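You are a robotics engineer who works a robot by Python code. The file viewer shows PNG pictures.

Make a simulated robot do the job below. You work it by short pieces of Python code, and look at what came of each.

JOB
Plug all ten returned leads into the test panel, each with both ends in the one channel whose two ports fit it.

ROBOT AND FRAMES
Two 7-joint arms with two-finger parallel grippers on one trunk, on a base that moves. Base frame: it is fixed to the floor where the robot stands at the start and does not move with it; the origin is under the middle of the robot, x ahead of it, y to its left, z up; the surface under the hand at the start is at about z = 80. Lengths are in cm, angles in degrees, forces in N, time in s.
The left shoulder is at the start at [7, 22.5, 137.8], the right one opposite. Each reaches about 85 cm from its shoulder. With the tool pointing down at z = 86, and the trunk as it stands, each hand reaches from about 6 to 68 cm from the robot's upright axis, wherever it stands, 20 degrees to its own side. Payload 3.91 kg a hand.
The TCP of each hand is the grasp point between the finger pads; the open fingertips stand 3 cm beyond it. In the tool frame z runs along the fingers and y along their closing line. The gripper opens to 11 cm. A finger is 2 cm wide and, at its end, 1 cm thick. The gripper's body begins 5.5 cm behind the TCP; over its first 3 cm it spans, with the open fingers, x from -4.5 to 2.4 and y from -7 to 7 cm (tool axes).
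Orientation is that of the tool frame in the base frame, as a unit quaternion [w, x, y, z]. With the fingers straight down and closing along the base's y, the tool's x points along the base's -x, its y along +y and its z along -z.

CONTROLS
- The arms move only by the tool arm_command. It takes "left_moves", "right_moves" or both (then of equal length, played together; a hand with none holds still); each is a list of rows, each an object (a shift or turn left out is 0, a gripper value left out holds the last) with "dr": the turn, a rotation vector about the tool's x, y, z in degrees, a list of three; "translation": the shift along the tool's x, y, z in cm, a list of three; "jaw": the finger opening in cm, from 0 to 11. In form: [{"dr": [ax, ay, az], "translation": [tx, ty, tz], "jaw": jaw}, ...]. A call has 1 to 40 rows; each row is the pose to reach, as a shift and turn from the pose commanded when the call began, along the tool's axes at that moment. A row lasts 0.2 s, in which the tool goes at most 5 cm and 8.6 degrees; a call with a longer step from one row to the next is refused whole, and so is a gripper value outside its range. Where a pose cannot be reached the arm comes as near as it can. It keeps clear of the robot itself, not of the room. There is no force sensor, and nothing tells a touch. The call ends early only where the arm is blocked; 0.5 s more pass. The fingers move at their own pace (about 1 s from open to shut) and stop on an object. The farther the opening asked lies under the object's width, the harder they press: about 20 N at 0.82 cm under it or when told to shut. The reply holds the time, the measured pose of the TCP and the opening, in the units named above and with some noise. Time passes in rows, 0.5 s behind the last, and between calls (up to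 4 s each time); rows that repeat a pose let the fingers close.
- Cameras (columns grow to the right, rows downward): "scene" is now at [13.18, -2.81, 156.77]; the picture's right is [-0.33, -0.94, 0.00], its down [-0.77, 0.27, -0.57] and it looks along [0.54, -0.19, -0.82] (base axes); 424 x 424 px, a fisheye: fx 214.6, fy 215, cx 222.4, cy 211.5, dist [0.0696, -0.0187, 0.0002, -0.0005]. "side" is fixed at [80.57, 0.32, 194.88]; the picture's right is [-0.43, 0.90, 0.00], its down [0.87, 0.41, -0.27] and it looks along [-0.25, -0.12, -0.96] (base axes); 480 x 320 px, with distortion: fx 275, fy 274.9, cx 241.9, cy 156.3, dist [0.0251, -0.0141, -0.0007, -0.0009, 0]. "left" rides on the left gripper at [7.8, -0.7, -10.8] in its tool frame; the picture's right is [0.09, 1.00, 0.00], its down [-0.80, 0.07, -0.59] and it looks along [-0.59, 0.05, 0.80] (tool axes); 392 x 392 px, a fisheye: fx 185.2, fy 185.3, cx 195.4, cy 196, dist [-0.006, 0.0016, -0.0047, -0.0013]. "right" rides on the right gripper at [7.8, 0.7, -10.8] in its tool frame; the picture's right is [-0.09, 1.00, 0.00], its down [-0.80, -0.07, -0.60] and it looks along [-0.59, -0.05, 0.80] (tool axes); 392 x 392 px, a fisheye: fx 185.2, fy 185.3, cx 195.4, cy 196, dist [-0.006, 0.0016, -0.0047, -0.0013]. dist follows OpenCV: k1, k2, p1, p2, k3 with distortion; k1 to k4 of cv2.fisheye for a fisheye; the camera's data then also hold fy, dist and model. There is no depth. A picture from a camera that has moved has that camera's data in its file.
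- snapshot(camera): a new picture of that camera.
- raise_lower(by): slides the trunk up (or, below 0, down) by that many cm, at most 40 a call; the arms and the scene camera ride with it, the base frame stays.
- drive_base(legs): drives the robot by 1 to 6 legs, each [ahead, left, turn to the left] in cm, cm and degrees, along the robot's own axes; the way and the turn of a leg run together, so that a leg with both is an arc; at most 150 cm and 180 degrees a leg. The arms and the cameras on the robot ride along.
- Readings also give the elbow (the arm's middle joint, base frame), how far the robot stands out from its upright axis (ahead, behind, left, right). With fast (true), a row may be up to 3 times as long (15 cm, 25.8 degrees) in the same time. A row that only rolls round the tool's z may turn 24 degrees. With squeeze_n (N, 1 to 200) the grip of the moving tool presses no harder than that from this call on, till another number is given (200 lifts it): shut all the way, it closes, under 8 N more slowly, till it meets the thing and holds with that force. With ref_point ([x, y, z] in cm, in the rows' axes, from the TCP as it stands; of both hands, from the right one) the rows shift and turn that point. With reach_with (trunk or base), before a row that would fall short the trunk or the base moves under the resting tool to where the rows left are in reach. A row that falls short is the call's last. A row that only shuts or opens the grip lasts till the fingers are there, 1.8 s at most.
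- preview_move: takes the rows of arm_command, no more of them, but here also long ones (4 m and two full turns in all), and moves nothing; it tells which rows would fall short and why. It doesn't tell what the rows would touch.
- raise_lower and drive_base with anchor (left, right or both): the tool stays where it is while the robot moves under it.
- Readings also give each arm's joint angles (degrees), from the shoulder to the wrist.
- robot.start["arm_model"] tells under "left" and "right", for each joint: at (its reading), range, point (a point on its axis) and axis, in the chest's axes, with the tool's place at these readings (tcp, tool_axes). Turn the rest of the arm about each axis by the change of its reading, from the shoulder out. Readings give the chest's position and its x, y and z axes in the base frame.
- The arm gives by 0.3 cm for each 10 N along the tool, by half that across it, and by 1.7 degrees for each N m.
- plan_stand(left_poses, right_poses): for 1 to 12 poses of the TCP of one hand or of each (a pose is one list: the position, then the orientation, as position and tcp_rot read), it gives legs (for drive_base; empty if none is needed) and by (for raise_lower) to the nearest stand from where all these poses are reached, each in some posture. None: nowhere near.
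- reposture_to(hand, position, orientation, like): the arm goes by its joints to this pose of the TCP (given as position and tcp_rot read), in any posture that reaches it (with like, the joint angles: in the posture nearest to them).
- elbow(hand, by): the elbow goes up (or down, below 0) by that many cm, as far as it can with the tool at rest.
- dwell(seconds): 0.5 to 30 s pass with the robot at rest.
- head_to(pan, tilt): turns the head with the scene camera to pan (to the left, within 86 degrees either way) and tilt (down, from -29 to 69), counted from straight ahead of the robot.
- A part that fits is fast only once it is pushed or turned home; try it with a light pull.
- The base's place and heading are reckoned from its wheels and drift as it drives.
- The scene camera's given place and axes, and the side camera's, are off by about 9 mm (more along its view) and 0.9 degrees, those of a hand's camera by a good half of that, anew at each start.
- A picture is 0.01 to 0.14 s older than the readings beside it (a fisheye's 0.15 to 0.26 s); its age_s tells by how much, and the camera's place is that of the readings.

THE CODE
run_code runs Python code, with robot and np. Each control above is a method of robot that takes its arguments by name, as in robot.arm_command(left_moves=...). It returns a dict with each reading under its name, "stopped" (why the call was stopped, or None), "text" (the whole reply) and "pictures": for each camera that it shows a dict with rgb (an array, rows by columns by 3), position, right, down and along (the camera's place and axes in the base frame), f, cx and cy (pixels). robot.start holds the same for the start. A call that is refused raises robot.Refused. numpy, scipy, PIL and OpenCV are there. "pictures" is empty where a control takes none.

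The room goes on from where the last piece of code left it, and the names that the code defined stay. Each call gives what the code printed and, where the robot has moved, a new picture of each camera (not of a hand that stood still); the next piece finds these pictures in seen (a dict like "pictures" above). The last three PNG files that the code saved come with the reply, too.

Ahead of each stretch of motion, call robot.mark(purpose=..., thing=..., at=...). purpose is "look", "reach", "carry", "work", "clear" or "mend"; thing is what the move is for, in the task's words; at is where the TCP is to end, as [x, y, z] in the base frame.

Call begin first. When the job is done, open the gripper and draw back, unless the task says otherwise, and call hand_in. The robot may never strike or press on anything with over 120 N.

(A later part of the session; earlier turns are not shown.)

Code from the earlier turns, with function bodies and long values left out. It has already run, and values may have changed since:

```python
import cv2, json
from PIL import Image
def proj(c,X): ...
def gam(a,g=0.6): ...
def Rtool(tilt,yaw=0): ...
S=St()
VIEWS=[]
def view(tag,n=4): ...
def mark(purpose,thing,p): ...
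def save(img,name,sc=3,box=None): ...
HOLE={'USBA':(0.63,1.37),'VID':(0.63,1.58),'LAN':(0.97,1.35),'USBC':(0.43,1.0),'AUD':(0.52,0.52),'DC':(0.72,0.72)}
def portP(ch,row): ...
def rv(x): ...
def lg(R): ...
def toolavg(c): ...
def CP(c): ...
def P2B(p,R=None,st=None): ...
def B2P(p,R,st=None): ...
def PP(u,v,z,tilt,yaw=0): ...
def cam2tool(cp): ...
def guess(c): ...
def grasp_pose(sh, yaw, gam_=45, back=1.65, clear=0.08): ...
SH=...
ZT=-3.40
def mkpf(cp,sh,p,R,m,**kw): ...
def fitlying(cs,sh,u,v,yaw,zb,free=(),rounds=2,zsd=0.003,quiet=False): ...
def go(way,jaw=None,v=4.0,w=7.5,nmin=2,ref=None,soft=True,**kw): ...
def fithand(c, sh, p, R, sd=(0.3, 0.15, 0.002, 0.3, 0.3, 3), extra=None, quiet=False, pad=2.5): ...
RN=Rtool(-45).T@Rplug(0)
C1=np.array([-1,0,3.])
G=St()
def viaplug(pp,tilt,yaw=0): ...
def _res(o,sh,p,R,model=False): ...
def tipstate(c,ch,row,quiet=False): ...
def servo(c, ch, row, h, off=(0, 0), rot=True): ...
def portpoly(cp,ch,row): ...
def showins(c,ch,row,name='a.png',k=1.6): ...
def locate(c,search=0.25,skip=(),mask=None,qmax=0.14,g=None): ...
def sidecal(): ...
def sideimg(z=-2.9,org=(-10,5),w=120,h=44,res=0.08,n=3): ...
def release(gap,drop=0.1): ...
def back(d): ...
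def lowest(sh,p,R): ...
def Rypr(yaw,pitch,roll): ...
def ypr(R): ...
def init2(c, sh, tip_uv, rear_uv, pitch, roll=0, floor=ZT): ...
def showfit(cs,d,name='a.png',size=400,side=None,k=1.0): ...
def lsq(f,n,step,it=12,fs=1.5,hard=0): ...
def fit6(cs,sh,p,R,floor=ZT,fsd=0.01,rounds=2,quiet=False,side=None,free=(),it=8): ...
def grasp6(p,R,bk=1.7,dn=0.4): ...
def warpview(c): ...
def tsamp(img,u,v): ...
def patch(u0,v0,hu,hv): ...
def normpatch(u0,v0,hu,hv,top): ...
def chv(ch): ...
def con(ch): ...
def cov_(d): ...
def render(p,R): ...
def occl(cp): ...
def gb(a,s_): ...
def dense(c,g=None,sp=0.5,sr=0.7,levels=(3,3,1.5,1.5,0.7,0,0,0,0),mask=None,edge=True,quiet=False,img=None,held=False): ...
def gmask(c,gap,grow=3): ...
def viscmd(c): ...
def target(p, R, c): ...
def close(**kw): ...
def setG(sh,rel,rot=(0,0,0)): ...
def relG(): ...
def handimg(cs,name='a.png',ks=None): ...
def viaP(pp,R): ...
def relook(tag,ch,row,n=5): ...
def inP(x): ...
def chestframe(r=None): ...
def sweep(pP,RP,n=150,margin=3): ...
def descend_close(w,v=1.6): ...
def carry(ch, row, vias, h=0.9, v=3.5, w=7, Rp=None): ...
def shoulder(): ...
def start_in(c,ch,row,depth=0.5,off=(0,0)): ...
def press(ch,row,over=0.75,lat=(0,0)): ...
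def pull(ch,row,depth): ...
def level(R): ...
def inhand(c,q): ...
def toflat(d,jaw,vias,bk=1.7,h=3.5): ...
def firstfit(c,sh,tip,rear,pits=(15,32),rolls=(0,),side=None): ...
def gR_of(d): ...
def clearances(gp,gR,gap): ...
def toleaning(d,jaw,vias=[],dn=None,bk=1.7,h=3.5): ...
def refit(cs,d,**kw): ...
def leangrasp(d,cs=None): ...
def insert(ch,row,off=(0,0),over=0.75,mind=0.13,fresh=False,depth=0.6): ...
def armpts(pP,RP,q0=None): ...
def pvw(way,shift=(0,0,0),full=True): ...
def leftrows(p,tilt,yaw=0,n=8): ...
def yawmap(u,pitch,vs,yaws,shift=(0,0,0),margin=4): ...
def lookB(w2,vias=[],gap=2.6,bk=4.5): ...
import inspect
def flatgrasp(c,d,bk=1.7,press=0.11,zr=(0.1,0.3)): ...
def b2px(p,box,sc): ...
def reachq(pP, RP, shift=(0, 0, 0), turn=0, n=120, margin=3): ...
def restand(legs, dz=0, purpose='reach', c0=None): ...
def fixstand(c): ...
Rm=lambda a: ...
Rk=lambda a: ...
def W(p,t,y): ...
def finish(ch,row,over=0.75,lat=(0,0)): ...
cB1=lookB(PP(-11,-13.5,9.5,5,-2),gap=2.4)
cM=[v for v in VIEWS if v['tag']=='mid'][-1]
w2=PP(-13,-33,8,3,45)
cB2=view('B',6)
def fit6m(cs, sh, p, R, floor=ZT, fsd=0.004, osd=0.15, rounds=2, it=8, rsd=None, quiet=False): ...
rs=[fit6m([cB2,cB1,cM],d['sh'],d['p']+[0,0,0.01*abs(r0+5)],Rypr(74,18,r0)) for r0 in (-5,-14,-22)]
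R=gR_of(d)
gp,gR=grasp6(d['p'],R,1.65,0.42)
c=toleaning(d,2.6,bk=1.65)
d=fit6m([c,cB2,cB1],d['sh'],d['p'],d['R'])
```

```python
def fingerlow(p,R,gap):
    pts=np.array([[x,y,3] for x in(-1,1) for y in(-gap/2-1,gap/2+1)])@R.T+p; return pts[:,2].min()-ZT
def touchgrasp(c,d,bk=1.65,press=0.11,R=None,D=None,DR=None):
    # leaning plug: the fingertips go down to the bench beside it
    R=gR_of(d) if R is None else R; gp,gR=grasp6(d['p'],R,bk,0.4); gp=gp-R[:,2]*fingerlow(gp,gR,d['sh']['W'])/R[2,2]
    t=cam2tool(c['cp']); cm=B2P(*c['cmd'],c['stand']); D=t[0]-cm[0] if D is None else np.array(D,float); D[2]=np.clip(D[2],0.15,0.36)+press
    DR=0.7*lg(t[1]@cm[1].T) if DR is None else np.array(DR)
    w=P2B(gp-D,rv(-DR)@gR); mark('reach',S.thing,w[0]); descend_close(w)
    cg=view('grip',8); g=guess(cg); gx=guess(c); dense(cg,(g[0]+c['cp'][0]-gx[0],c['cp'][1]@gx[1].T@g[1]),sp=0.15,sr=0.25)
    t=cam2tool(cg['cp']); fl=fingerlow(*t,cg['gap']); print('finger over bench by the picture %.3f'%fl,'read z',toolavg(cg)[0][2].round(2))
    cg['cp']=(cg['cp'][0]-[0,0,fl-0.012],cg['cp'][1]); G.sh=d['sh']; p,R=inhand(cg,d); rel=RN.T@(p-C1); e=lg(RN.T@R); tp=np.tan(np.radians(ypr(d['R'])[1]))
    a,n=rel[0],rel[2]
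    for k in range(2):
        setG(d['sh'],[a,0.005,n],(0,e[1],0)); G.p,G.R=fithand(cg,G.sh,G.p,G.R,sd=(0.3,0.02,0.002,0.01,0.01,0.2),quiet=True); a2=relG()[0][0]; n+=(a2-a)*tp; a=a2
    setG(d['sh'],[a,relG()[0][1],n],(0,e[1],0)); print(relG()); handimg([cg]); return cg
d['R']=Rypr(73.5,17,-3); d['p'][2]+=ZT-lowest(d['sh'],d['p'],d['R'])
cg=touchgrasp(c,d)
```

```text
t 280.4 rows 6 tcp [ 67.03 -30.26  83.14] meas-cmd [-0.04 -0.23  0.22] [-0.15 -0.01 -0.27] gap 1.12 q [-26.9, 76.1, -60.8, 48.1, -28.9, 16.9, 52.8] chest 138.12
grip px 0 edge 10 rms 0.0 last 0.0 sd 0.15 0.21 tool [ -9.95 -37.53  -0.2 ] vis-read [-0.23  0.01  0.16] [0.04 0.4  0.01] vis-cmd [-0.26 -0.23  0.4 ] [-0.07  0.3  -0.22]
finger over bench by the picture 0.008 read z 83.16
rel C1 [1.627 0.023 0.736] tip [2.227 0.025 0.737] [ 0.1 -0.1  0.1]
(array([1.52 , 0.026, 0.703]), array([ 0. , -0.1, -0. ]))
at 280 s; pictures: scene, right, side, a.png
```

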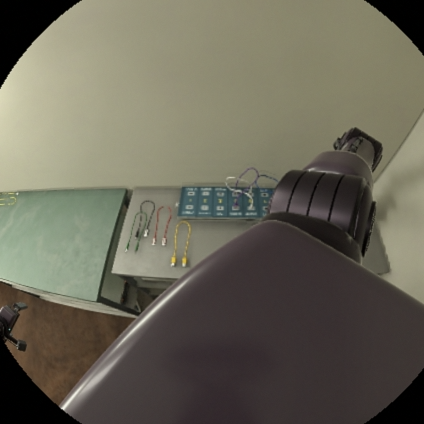

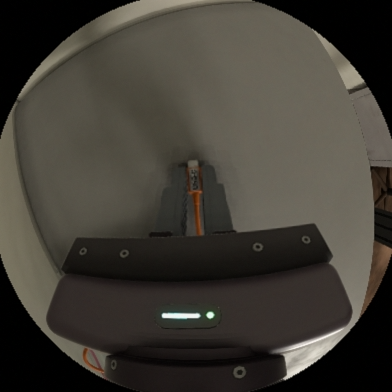

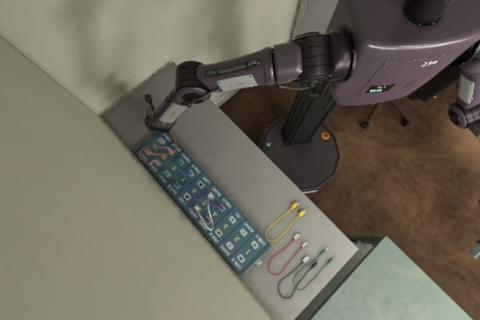

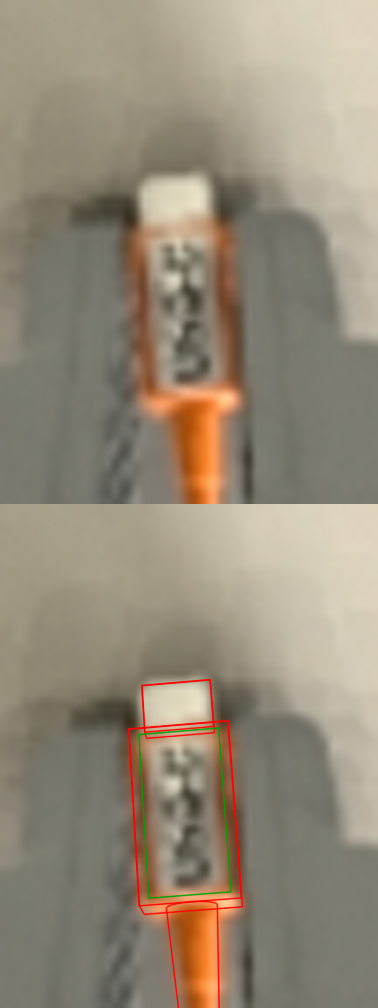

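```python
S.DI=np.array([-0.47,-0.27,0.35]); S.DR=np.array([-0.55,-0.3,-0.3])
c=carry(10,0,[(shoulder()+[0,0,3.6],0.12),([-8.5,-36,6],0.55),([-5,-31,4.5],0.92)],h=0.9)
showins(c,10,0); save(gam(c['rgb'],0.8),'b.png',3)
```

```text
t 284.3 rows 17 tcp [ 71.62 -21.46  87.65] meas-cmd [ 0.06 -0.21  0.06] [-0.33 -0.29 -0.33] gap 1.11 q [-42.3, 80.5, -76.0, 71.4, 54.0, -28.8, 144.3] chest 137.7
t 284.8 meas-cmd [ 0.06 -0.22  0.07] [-0.35 -0.19 -0.34] gap 1.11 [-42.4, 80.5, -76.0, 71.4, 54.0, -28.7, 144.3]
preins px 8344 edge 0 rms 4.9 last 0.003 sd 0.02 0.06 tool [ -5.69 -28.7    4.4 ] vis-read [-0.46  0.02  0.22] [-0.14  0.1   0.01] vis-cmd [-0.42 -0.21  0.32] [-0.52 -0.07 -0.34]
  tip-port [0.031 0.079 0.857] turn [ 0.03  0.23 -0.04]
at 285 s; pictures: scene, right, side, a.png, b.png
```

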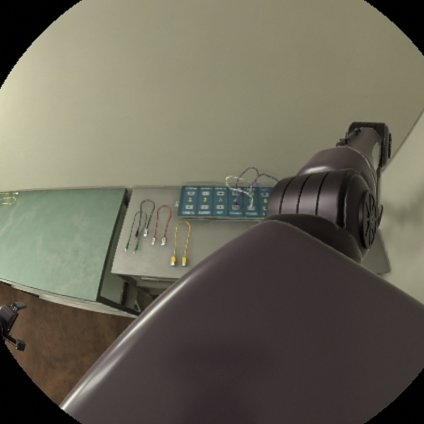

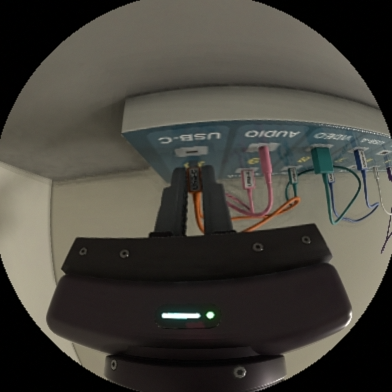

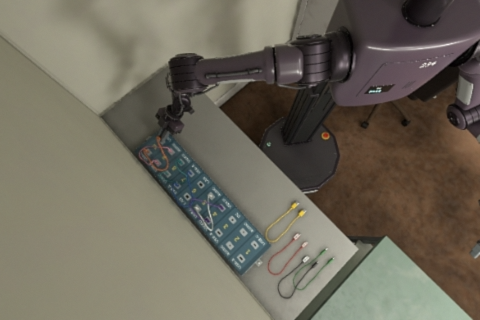

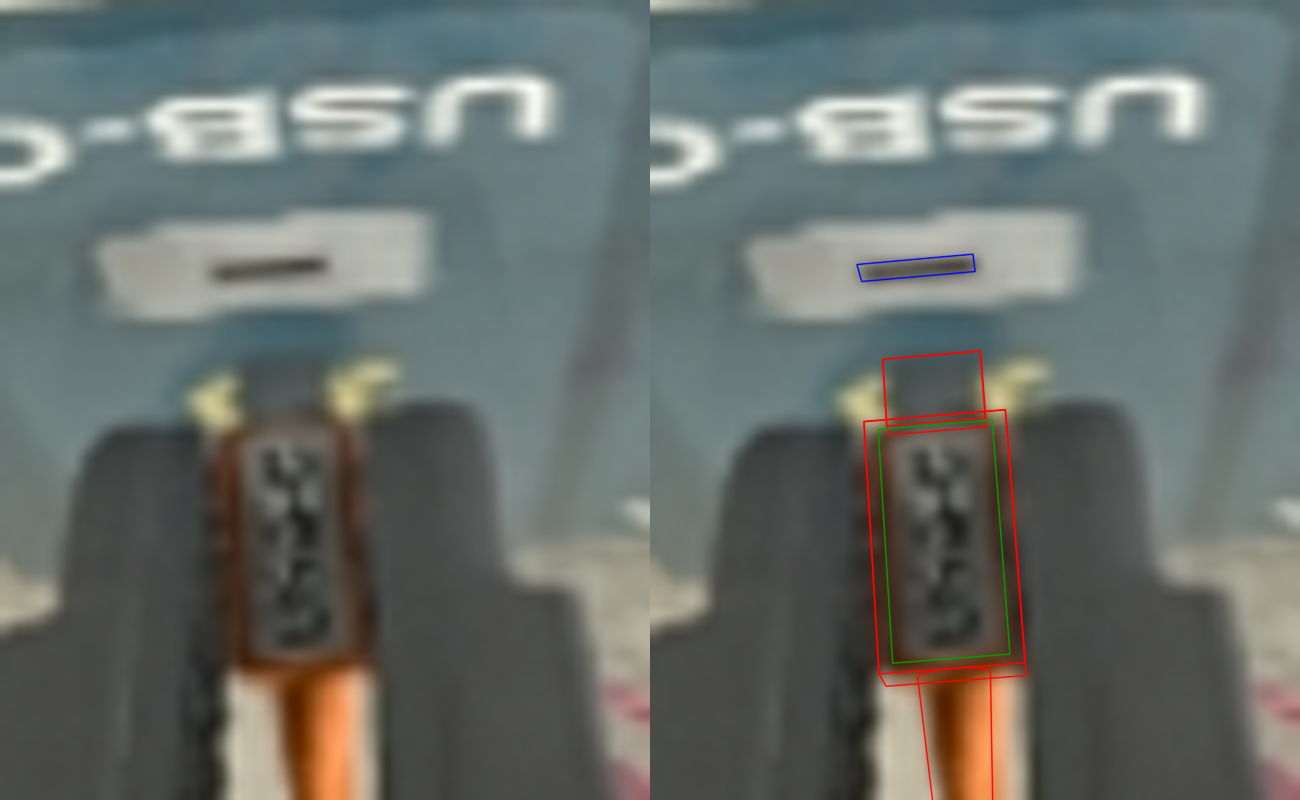

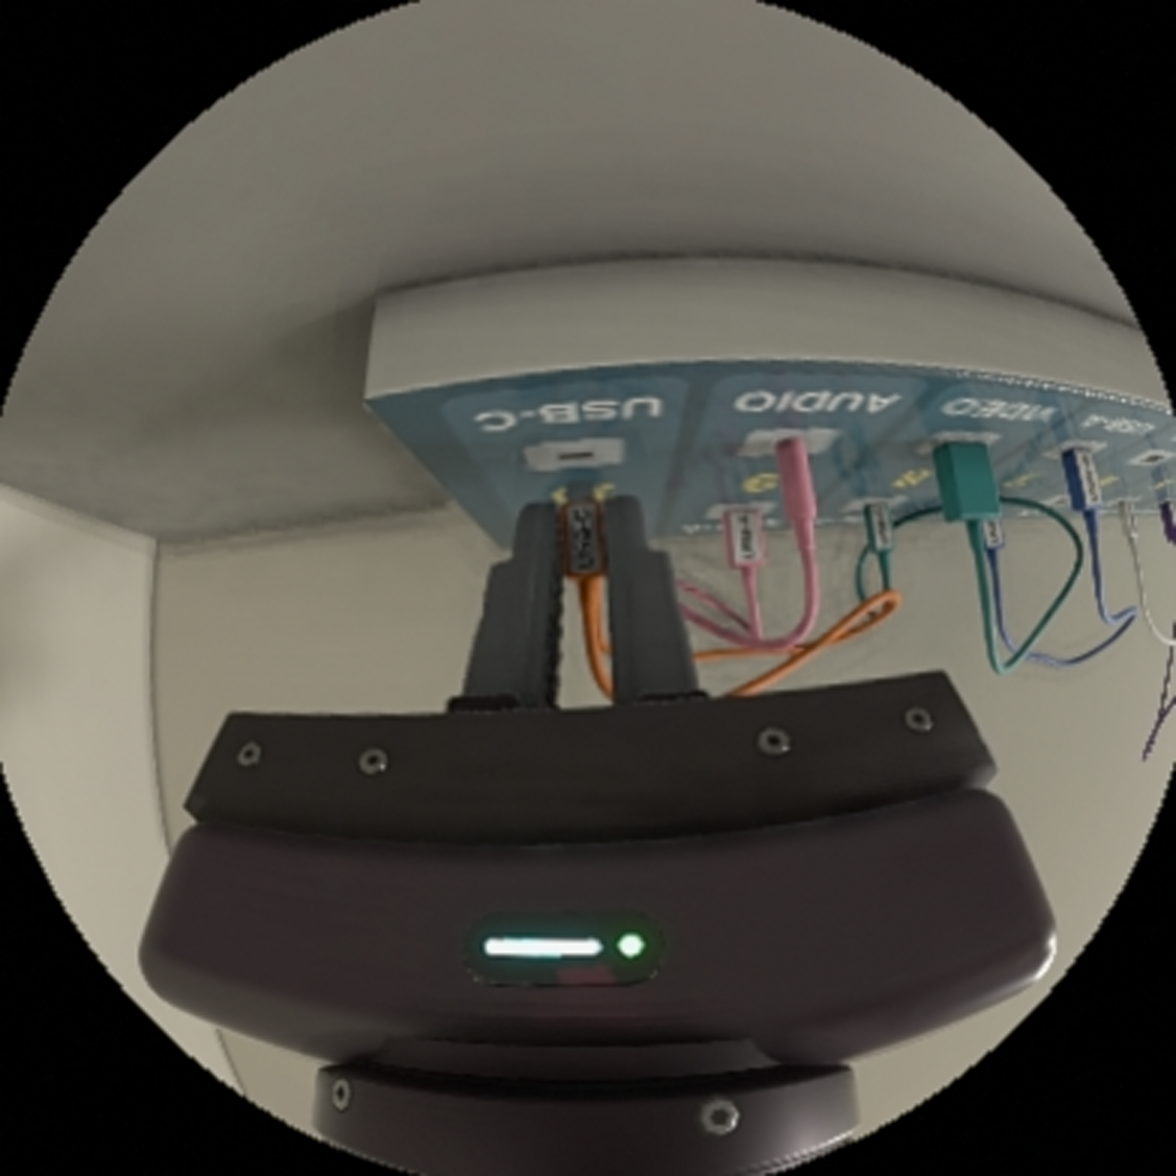

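```python
r_,e_=relG(); setG(G.sh,[r_[0],0.01,r_[2]],(0,e_[1],0))
print(insert(10,0,mind=0.08))
```

```text
t 286.0 rows 6 tcp [ 71.47 -21.55  86.68] meas-cmd [-0.04 -0.23  0.55] [-0.39 -0.61 -0.21] gap 1.11 q [-41.4, 77.6, -75.3, 68.0, 53.2, -28.0, 143.7] chest 137.67
in px 6837 edge 0 rms 5.0 last 0.007 sd 0.027 0.08 tool [ -5.7  -28.8    3.41] vis-read [-0.4   0.01  0.27] [-0.11  0.36  0.04] vis-cmd [-0.4  -0.24  0.8 ] [-0.55 -0.25 -0.24]
  tip-port [ 0.039 -0.004 -0.11 ] turn [-0.03 -0.18  0.1 ]
t 286.7 rows 3 tcp [ 71.5  -21.59  86.25] meas-cmd [-0.09 -0.27  0.85] [-0.49 -1.28  0.02] gap 1.11 q [-40.9, 76.7, -75.1, 66.7, 52.6, -27.3, 143.5] chest 137.72
home px 6244 edge 0 rms 5.5 last 0.024 sd 0.033 0.1 tool [ -5.73 -28.79   3.11] vis-read [-0.46  0.02  0.37] [-0.13 -0.06  0.06] vis-cmd [-0.49 -0.23  1.22] [-0.66 -1.31  0.08]
  tip-port [ 0.038  0.01  -0.402] turn [-0.14 -0.53  0.41]
by the readings 0.6
t 287.4 rows 3 tcp [ 71.53 -21.61  86.28] meas-cmd [ 0.01 -0.29 -0.02] [-0.22  0.2  -0.07] gap 1.11 q [-41.4, 77.6, -75.1, 67.9, 52.9, -27.3, 143.7] chest 137.67
pull px 6087 edge 1 rms 5.5 last 0.014 sd 0.036 0.1 tool [ -5.68 -28.8    2.91] vis-read [-0.38 -0.04  0.15] [-0.31  0.12  0.08] vis-cmd [-0.37 -0.24  0.12] [-0.56  0.25  0.01]
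  tip-port [ 0.032  0.001 -0.636] turn [-0.04  0.32  0.35]
depth 0.600 -> 0.636
True
at 287 s; pictures: scene, right, side, a.png
```

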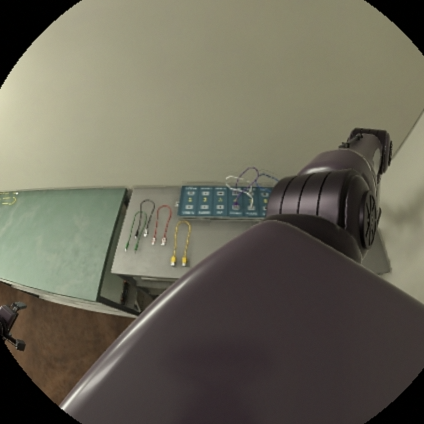

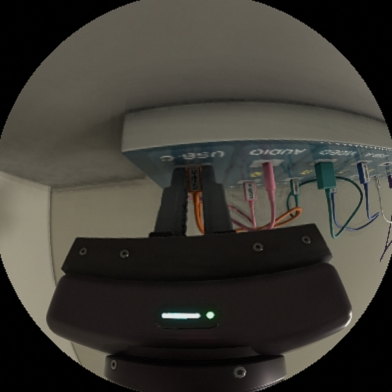

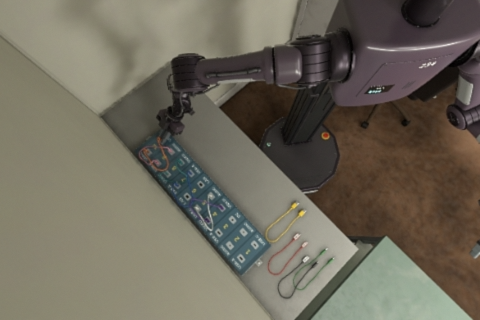

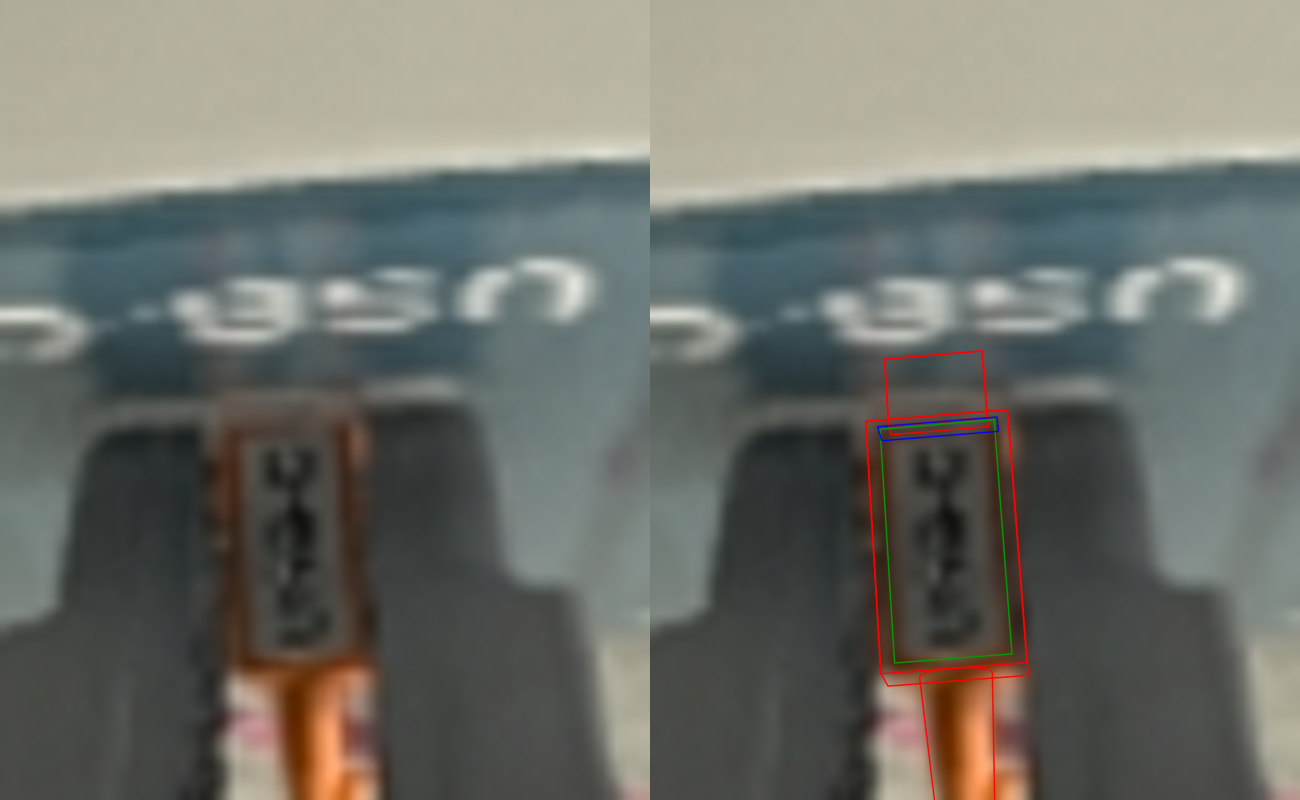

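```python
cs=[v for v in VIEWS if 'cp' in v and v['tag'] in('prepick','grip') and abs(cam2tool(v['cp'])[0][1]-9.2)<1 and cam2tool(v['cp'])[0][0]<-20]; print([v['i'] for v in cs])
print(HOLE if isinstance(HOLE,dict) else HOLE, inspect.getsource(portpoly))
cs2=[cs[0]]+[v for v in VIEWS if v['tag']=='prepick' and v['stand']==2][:1]
dY=fitlying(cs[:1],SH['LAN'],-27.0,28.8,0,ZT,free=('L','W','H','Lt','Wt','Ht'),rounds=3); showfit(cs,dY,size=500)
```

```text
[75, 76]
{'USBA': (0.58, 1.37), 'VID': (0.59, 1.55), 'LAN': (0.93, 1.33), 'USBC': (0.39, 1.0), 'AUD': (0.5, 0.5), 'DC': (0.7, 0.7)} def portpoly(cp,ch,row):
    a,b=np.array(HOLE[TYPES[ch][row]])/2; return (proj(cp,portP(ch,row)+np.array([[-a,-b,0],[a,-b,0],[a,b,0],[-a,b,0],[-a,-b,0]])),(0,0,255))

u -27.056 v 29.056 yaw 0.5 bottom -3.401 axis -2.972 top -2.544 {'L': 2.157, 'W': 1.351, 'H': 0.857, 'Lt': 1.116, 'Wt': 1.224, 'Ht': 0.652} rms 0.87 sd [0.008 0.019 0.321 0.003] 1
at 287 s; pictures: a.png
```

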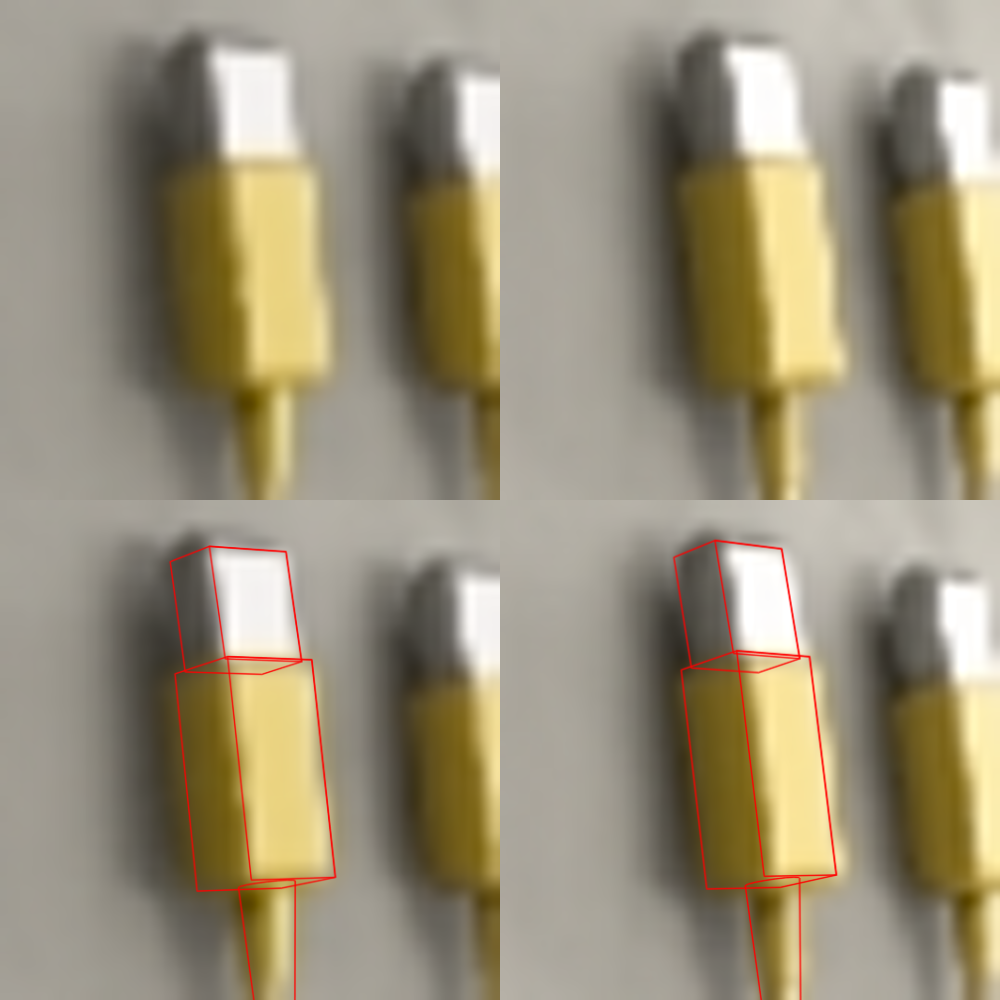

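```python
SH['LAN'].update(L=2.2,W=1.42,H=1.02,Lt=1.2,Wt=1.17,Ht=0.8)
dY=fitlying(cs,SH['LAN'],dY['u'],dY['v'],0.5,ZT,free=('L','W','H','Lt'),rounds=3); showfit(cs,dY,size=500)
gp,gR=grasp_pose((dY['u'],dY['v']),dY['yaw'],back=1.7,clear=0.0); S.DP=np.array([-0.27,-0.1,0.26])
for vias in ([back(4.5),PP(-15,-8,8,20,8),PP(-20,16,7,-18,8)],[back(4.5),PP(-17,0,8,5,10)]):
    print(pvw(vias+[P2B(gp+[0.3,0,3.5]-S.DP,gR),P2B(gp-S.DP,gR)]))
```

```text
u -26.999 v 28.936 yaw 1.4 bottom -3.383 axis -2.882 top -2.382 {'L': 2.152, 'W': 1.288, 'H': 1.001, 'Lt': 1.101} rms 1.05 sd [0.005 0.007 0.129 0.003] 2
every row is in reach
every row is in reach
at 287 s; pictures: scene, side, a.png
```

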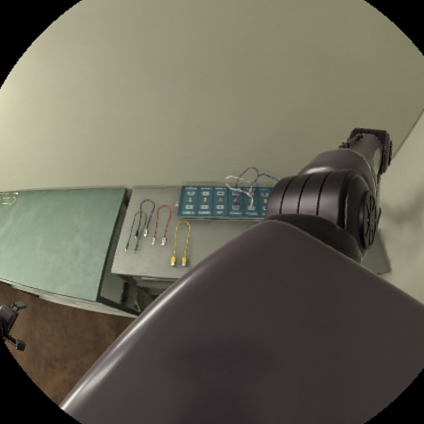

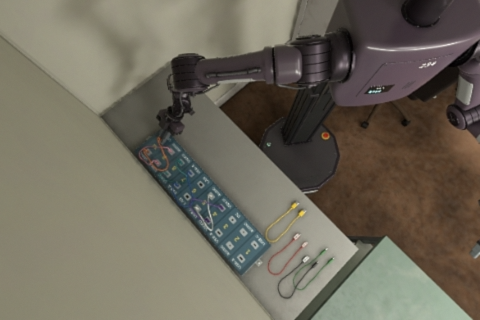

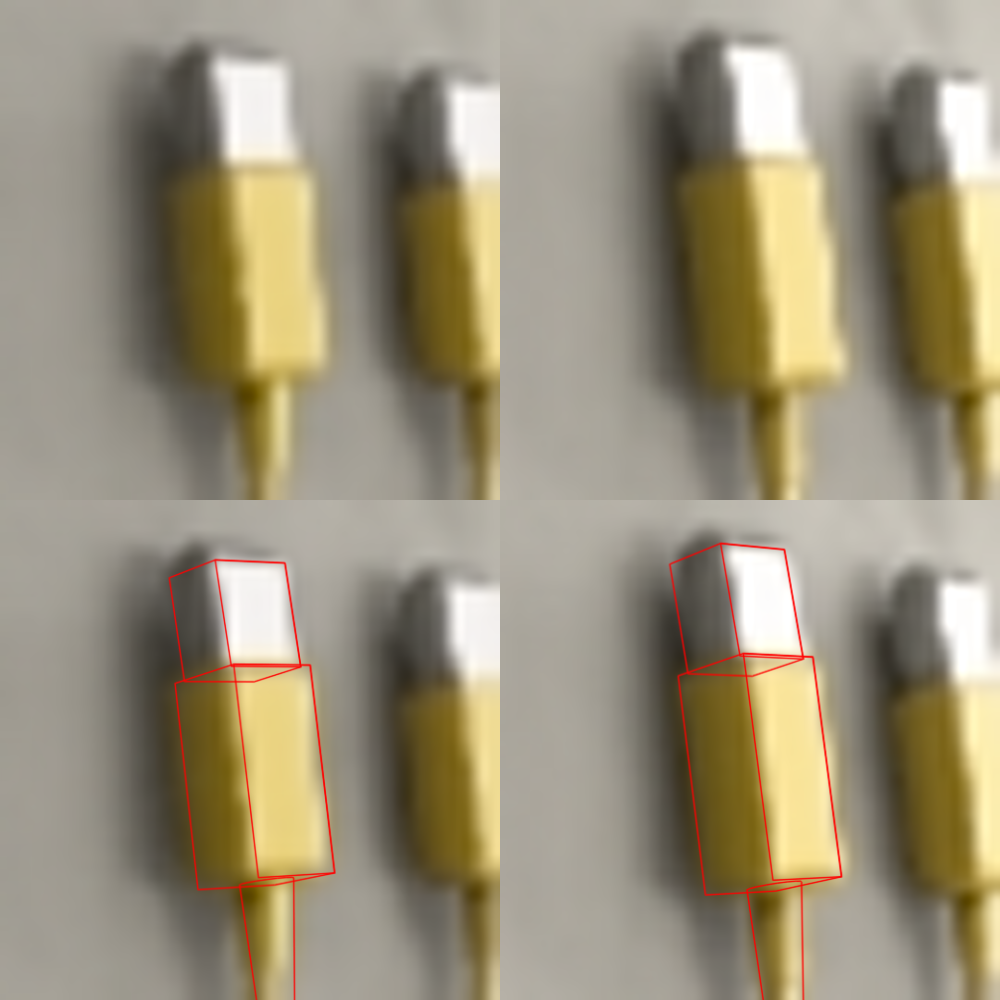

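```python
release(2.4); S.thing='yellow LAN to LAN lead'
c,d2=toflat(dY,2.8,[back(4.5),PP(-15,-8,8,20,8),PP(-20,16,7,-18,8)],1.7)
d2=fitlying([c],SH['LAN'],d2['u'],d2['v'],d2['yaw'],ZT,free=('L','W','Lt','Wt'),rounds=3); showfit([c],d2,size=600); save(gam(c['rgb'],0.8),'b.png',3)
```

```text
t 288.4 rows 2 tcp [ 71.58 -21.67  86.44] meas-cmd [ 0.07 -0.36  0.24] [-0.13 -0.3  -0.08] gap 2.39 q [-41.6, 77.4, -75.2, 67.7, 53.4, -27.6, 143.6] chest 137.58
t 292.8 rows 20 tcp [53.87 36.22 85.93] meas-cmd [ 0.02 -0.24 -0.25] [-0.23 -0.36 -0.15] gap 2.8 q [43.1, 39.6, -68.6, 52.9, -83.5, 17.6, 146.2] chest 138.0
prepick px 1045 edge 16 rms 4.3 last 0.001 sd 0.102 0.2 tool [-23.42  28.95   2.7 ] vis-read [-0.16  0.07  0.26] [0.13 0.03 0.14] vis-cmd [-0.11 -0.16  0.03] [-0.15 -0.35  0.14]
u -26.958 v 28.811 yaw 0.5 bottom -3.399 axis -2.899 top -2.399 {} rms 1.01 sd [0.003 0.002 0.072 0.003] 1
u -26.950 v 28.830 yaw 0.0 bottom -3.402 axis -2.892 top -2.382 {'L': 2.172, 'W': 1.427, 'Lt': 1.208, 'Wt': 1.116} rms 0.81 sd [0.003 0.002 0.064 0.003] 1
at 293 s; pictures: scene, right, side, a.png, b.png
```

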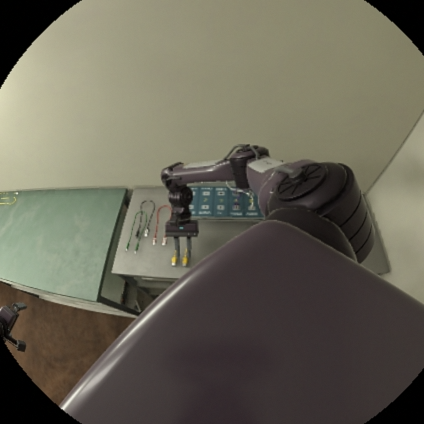

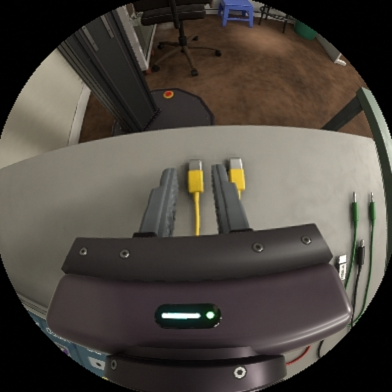

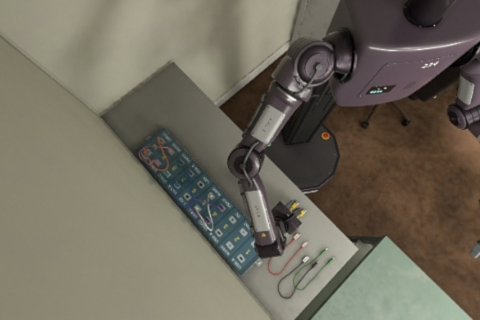

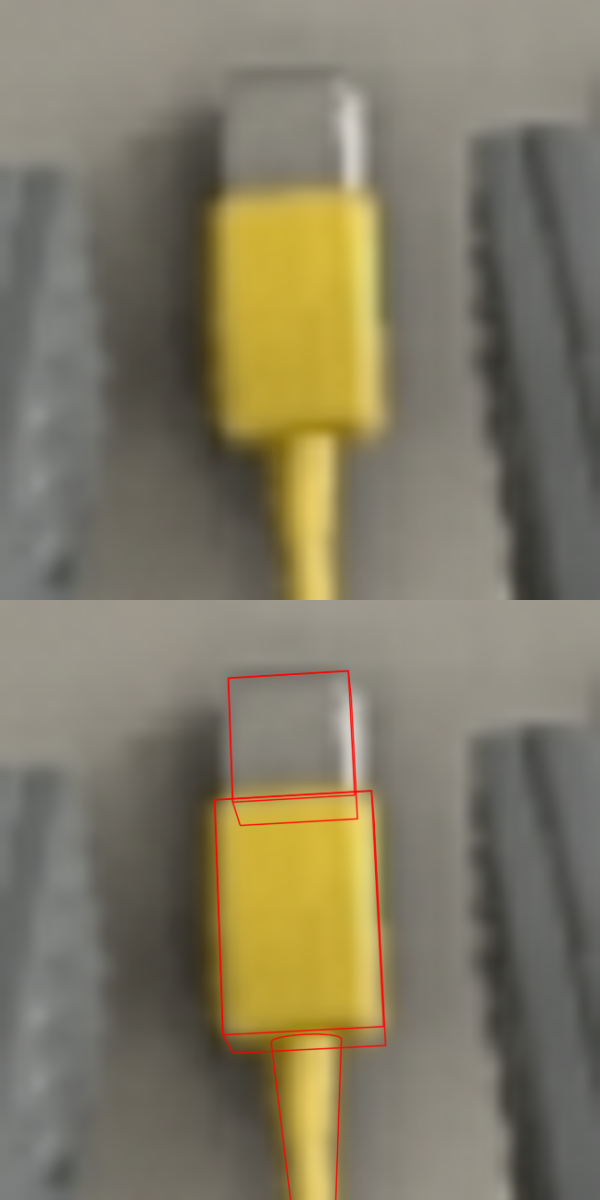

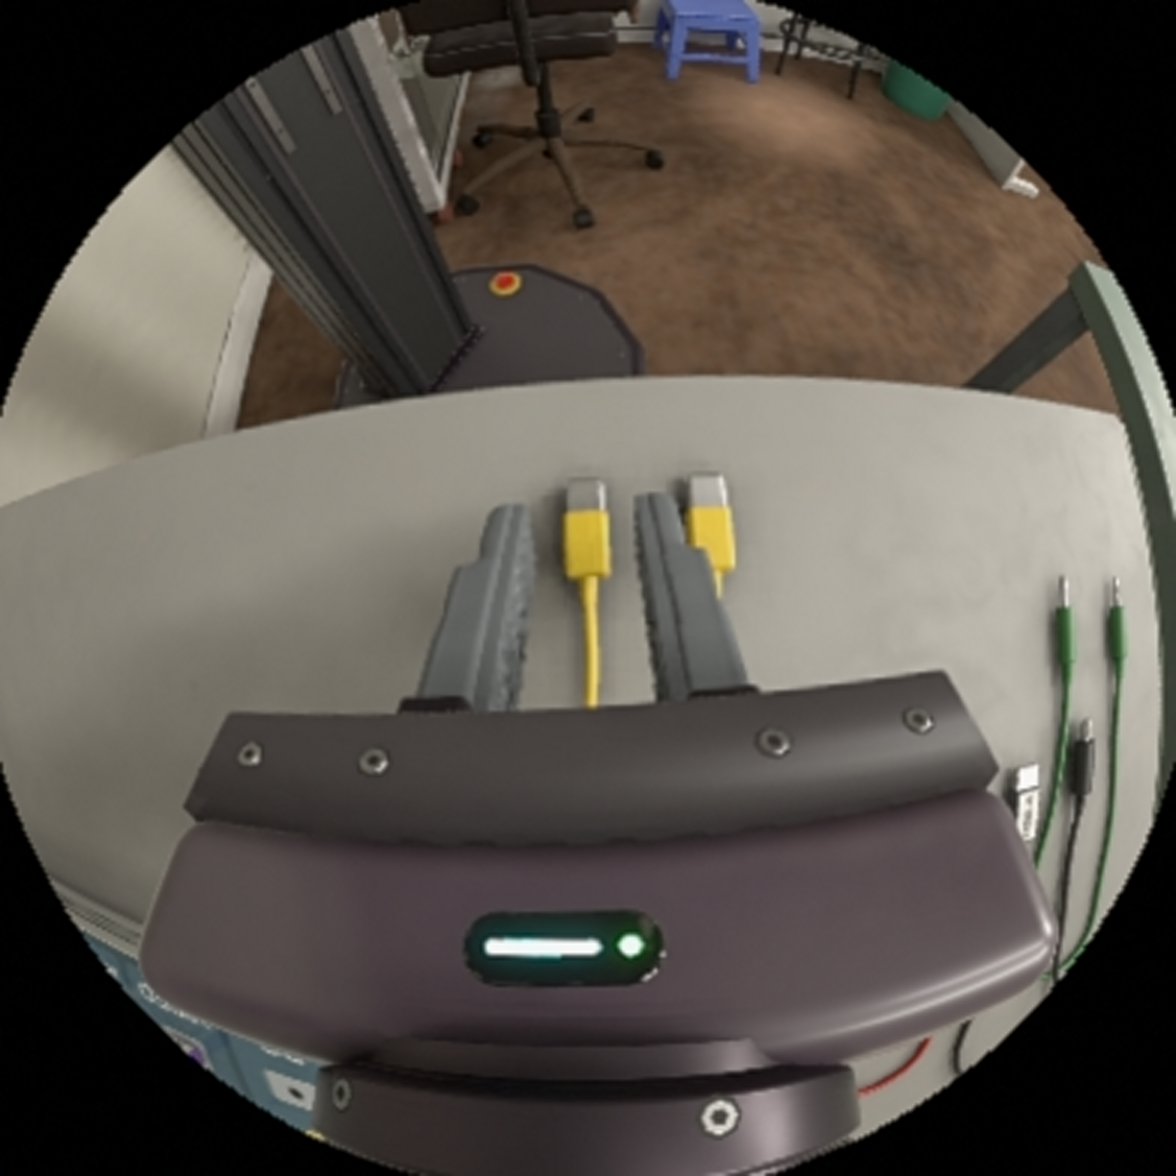

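```python
SH['LAN'].update(L=2.17,W=1.45,H=1.08,Lt=1.2); d2['sh']=SH['LAN']
cg=flatgrasp(c,d2,1.72,press=0.12,zr=(0.1,0.2))
```

```text
t 294.9 rows 6 tcp [53.66 36.22 82.77] meas-cmd [ 0.12 -0.1   0.1 ] [-0.05 -0.24 -0.27] gap 1.37 q [46.2, 36.5, -80.5, 46.8, -76.3, 26.5, 146.2] chest 137.74
grip px 518 edge 15 rms 5.8 last 0.005 sd 0.215 0.2 tool [-23.57  28.83  -0.32] vis-read [-0.16 -0.08  0.33] [0.07 0.   0.11] vis-cmd [ 0.06 -0.13  0.52] [ 0.   -0.2  -0.16]
C1z 0.247 tcp z read 82.86
in hand: change [ 0.113 -0.044 -0.002  0.772 -0.677 -0.15 ] rms 1.30 shoulder in tool [0.668 0.044 3.925]
(array([ 1.833, -0.044,  0.526]), array([ 0.8, -0.4, -0.2]))
at 295 s; pictures: scene, right, side, a.png
```

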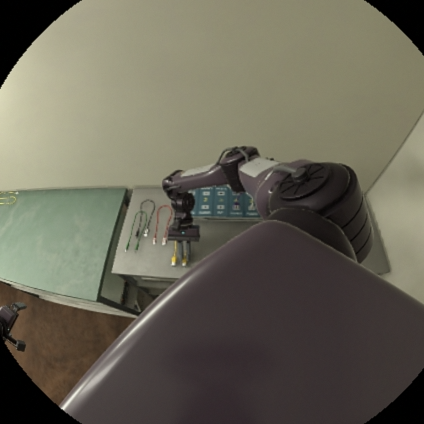

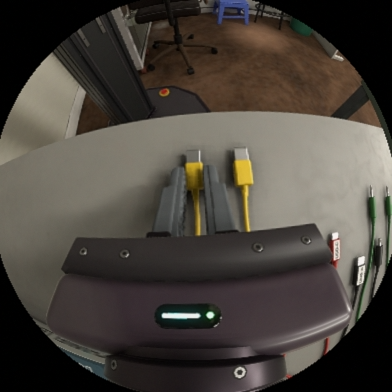

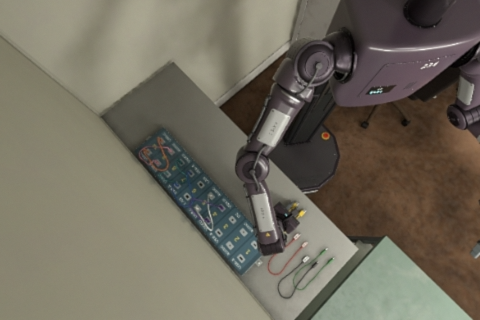

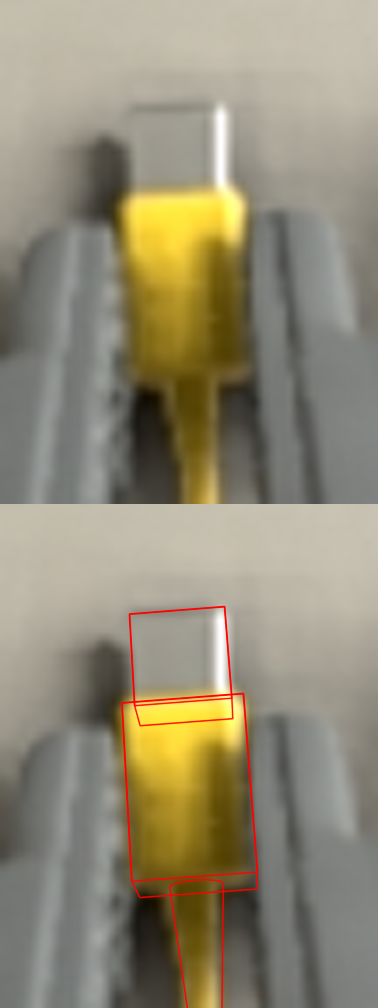

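```python
setG(SH['LAN'],[1.83,0.005,0.528],(0,0.3,0))
def colscore(rgb,kind):
    r,g,b=[rgb[...,i].astype(np.float32) for i in range(3)]; s=r+g+b+30
    f={'blue':(b-0.5*(r+g))/s,'purple':(0.5*(r+b)-g)/s,'teal':(g-r)/s,'yellow':(0.5*(r+g)-b)/s,'red':(r-0.5*(g+b))/s,'green':(g-0.5*(r+b))/s,'white':np.log(s),'black':-np.log(s)}[kind]
    return f-cv2.medianBlur(f,5) if False else f-cv2.morphologyEx(f,cv2.MORPH_OPEN,np.ones((9,9),np.uint8))
def carve(cams,kind,box,step=0.15,thr=0.35):
    gx=np.stack(np.meshgrid(*[np.arange(a,b,step) for a,b in box],indexing='ij'),-1); sh_=gx.shape[:3]; Xv=gx.reshape(-1,3); tot=np.zeros(len(Xv)); cnt=np.zeros(len(Xv))
    for cp_,m_ in cams:
        sc_=colscore(cp_['rgb'],kind); sc_=np.clip(sc_/np.percentile(sc_[~m_],99.7),0,1); sc_=cv2.dilate(sc_,np.ones((2,2),np.uint8))
        uv=np.round(proj(cp_,Xv)).astype(int); h_,w_=sc_.shape; ok=(uv[:,0]>=0)&(uv[:,0]<w_)&(uv[:,1]>=0)&(uv[:,1]<h_); ok[ok]=~m_[uv[ok,1],uv[ok,0]]
        tot[ok]+=np.log(0.05+sc_[uv[ok,1],uv[ok,0]]); cnt[ok]+=1
    return Xv,np.where(cnt>=3,np.exp(tot/np.maximum(cnt,1)),0)
idx=[v['i'] for v in VIEWS if v['i']>76 and v['tag'] in('predrive','postdrive','B','preins','prepick','grip') and v.get('good')]; print([(i,VIEWS[i]['tag']) for i in idx])
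cams=[(CP(VIEWS[i]),gmask(VIEWS[i],VIEWS[i]['gap'],2)) for i in idx]
Xv,sc_=carve(cams,'blue',[(-6,9.5),(-14,6),(0.6,15)],0.2)
top=np.argsort(-sc_)[:600]; print(sc_[top[[0,100,300,599]]])
def plot3(Xs,cols,name='a.png',ur=(-12,12),vr=(-18,18),zr=(-4,20),k=22):
    a=np.full((int((ur[1]-ur[0])*k),int((vr[1]-vr[0])*k),3),255,np.uint8); b=np.full((int((zr[1]-zr[0])*k),a.shape[1],3),255,np.uint8); e=np.full((b.shape[0],a.shape[0],3),255,np.uint8)
    for im,(r0,r1),(c0,c1),sg in((a,ur,vr,-1),(b,zr,vr,-1),(e,zr,ur,1)):
        for t in range(-60,60,2):
            y=int((r1-t)*k); x=int((c1-t)*k) if sg<0 else int((t-c0)*k)
            cv2.line(im,(0,y),(im.shape[1],y),(220,220,220),1); cv2.line(im,(x,0),(x,im.shape[0]),(220,220,220),1); cv2.putText(im,str(t),(2,y),0,0.35,(0,0,0),1); cv2.putText(im,str(t),(x,10),0,0.35,(0,0,0),1)
    for ch in range(1,11):
        for row in(0,1): p=portP(ch,row); cv2.drawMarker(a,(int((vr[1]-p[1])*k),int((ur[1]-p[0])*k)),(255,0,0),0,14,2)
    for Xq,col in zip(Xs,cols):
        for p in Xq:
            cv2.circle(a,(int((vr[1]-p[1])*k),int((ur[1]-p[0])*k)),2,col,-1); cv2.circle(b,(int((vr[1]-p[1])*k),int((zr[1]-p[2])*k)),2,col,-1); cv2.circle(e,(int((p[0]-ur[0])*k),int((zr[1]-p[2])*k)),2,col,-1)
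    Image.fromarray(np.vstack([np.hstack([a,np.full((a.shape[0],e.shape[1],3),255,np.uint8)]),np.hstack([b,e])])).save(name)
Xp,sp_=carve(cams,'purple',[(-6,9.5),(-6,14),(0.6,19)],0.2); tp_=np.argsort(-sp_)[:500]
plot3([Xv[top],Xp[tp_]],[(0,0,255),(140,0,160)])
```

```text
[(78, 'preins'), (80, 'preins'), (84, 'predrive'), (85, 'postdrive'), (86, 'prepick'), (87, 'grip'), (93, 'preins'), (98, 'B'), (99, 'prepick'), (100, 'grip'), (101, 'preins'), (108, 'preins')]
[1.04999995 1.03975789 0.98898698 0.93822419]
at 295 s; pictures: a.png
```

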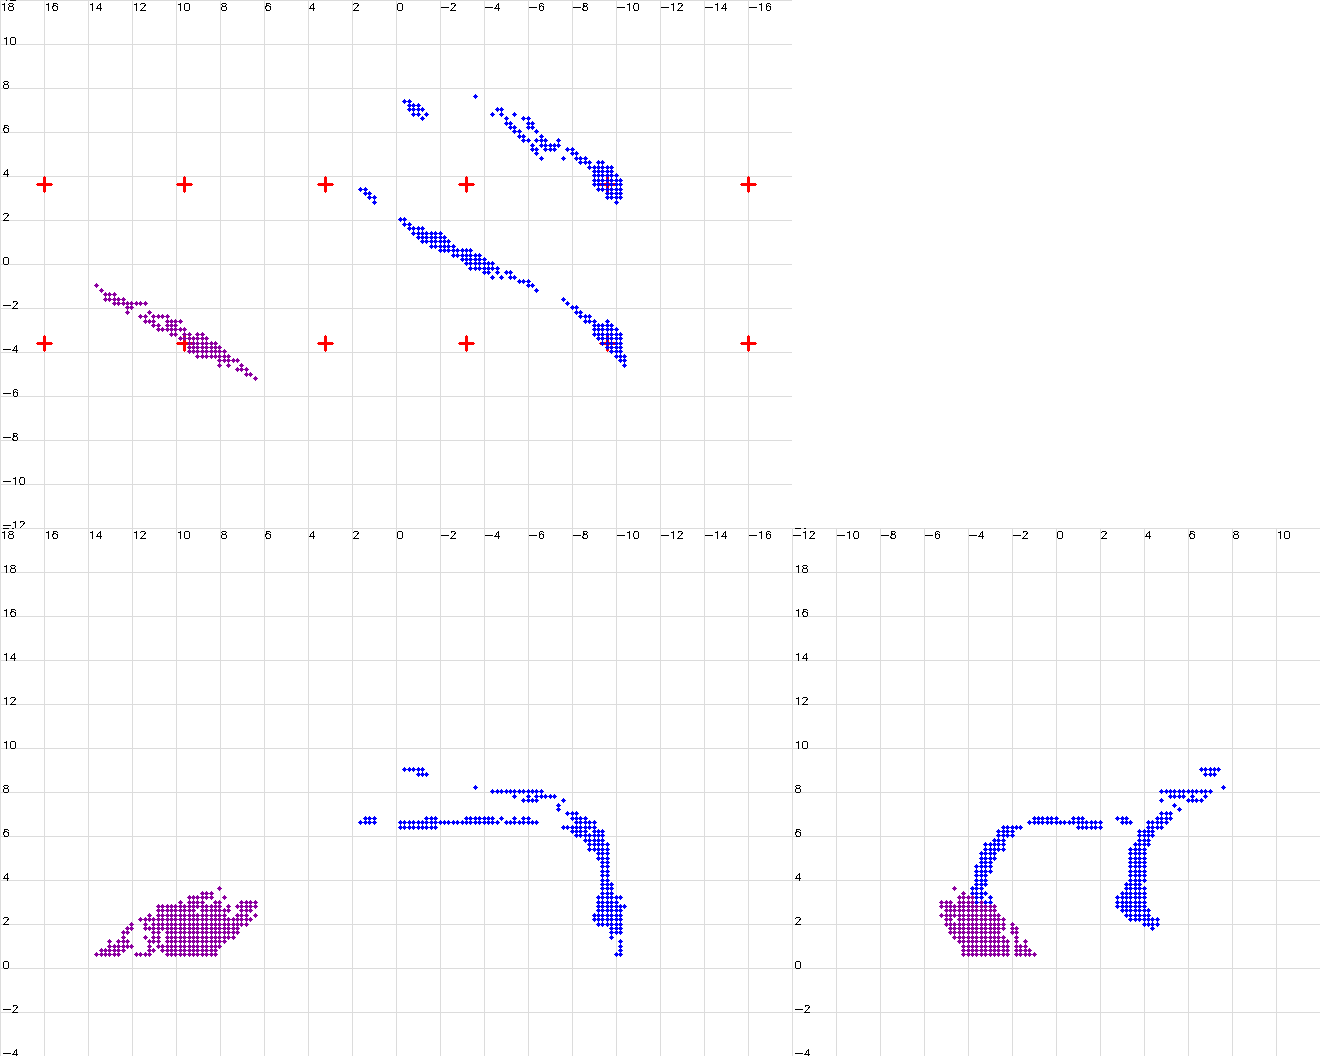

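```python
S.DI=np.array([-0.43,-0.2,0.3]); S.DR=np.array([-0.4,-0.3,-0.25])
vias=[([-27,27,0.5],Rtool(-40,2)),([-27,10,6],Rtool(-15,6)),([-25,-8,10],Rtool(15,8)),([-16,-7.5,7],Rtool(35,4)),([-7,-3.5,3.3],1.0),([0,-3.2,2.7],1.0)]
c=carry(6,1,vias,h=0.9,v=3.6)
showins(c,6,1); Image.fromarray(sideimg(org=(-12,5),w=56,h=44,res=0.05,n=6)).save('c.png'); save(gam(c['rgb'],0.8),'b.png',3)
```

```text
t 300.0 rows 23 tcp [78.66  3.81 88.81] meas-cmd [-0.06 -0.41  0.24] [-0.23 -0.34 -0.03] gap 1.36 q [30.2, 92.0, -106.9, 97.4, 17.7, -40.8, 133.7] chest 137.51
t 300.6 meas-cmd [-0.09 -0.41  0.23] [-0.31 -0.46 -0.07] gap 1.36 [30.1, 92.0, -106.9, 97.4, 17.7, -40.8, 133.7]
preins px 35200 edge 1 rms 5.8 last 0.002 sd 0.004 0.02 tool [ 1.27 -3.37  5.41] vis-read [-0.42  0.01  0.19] [-0.23 -0.04 -0.04] vis-cmd [-0.48 -0.39  0.35] [-0.54 -0.49 -0.13]
  tip-port [-0.036 -0.18   0.959] turn [-0.14 -0.19  0.12]
at 301 s; pictures: scene, right, side, a.png, c.png, b.png
```

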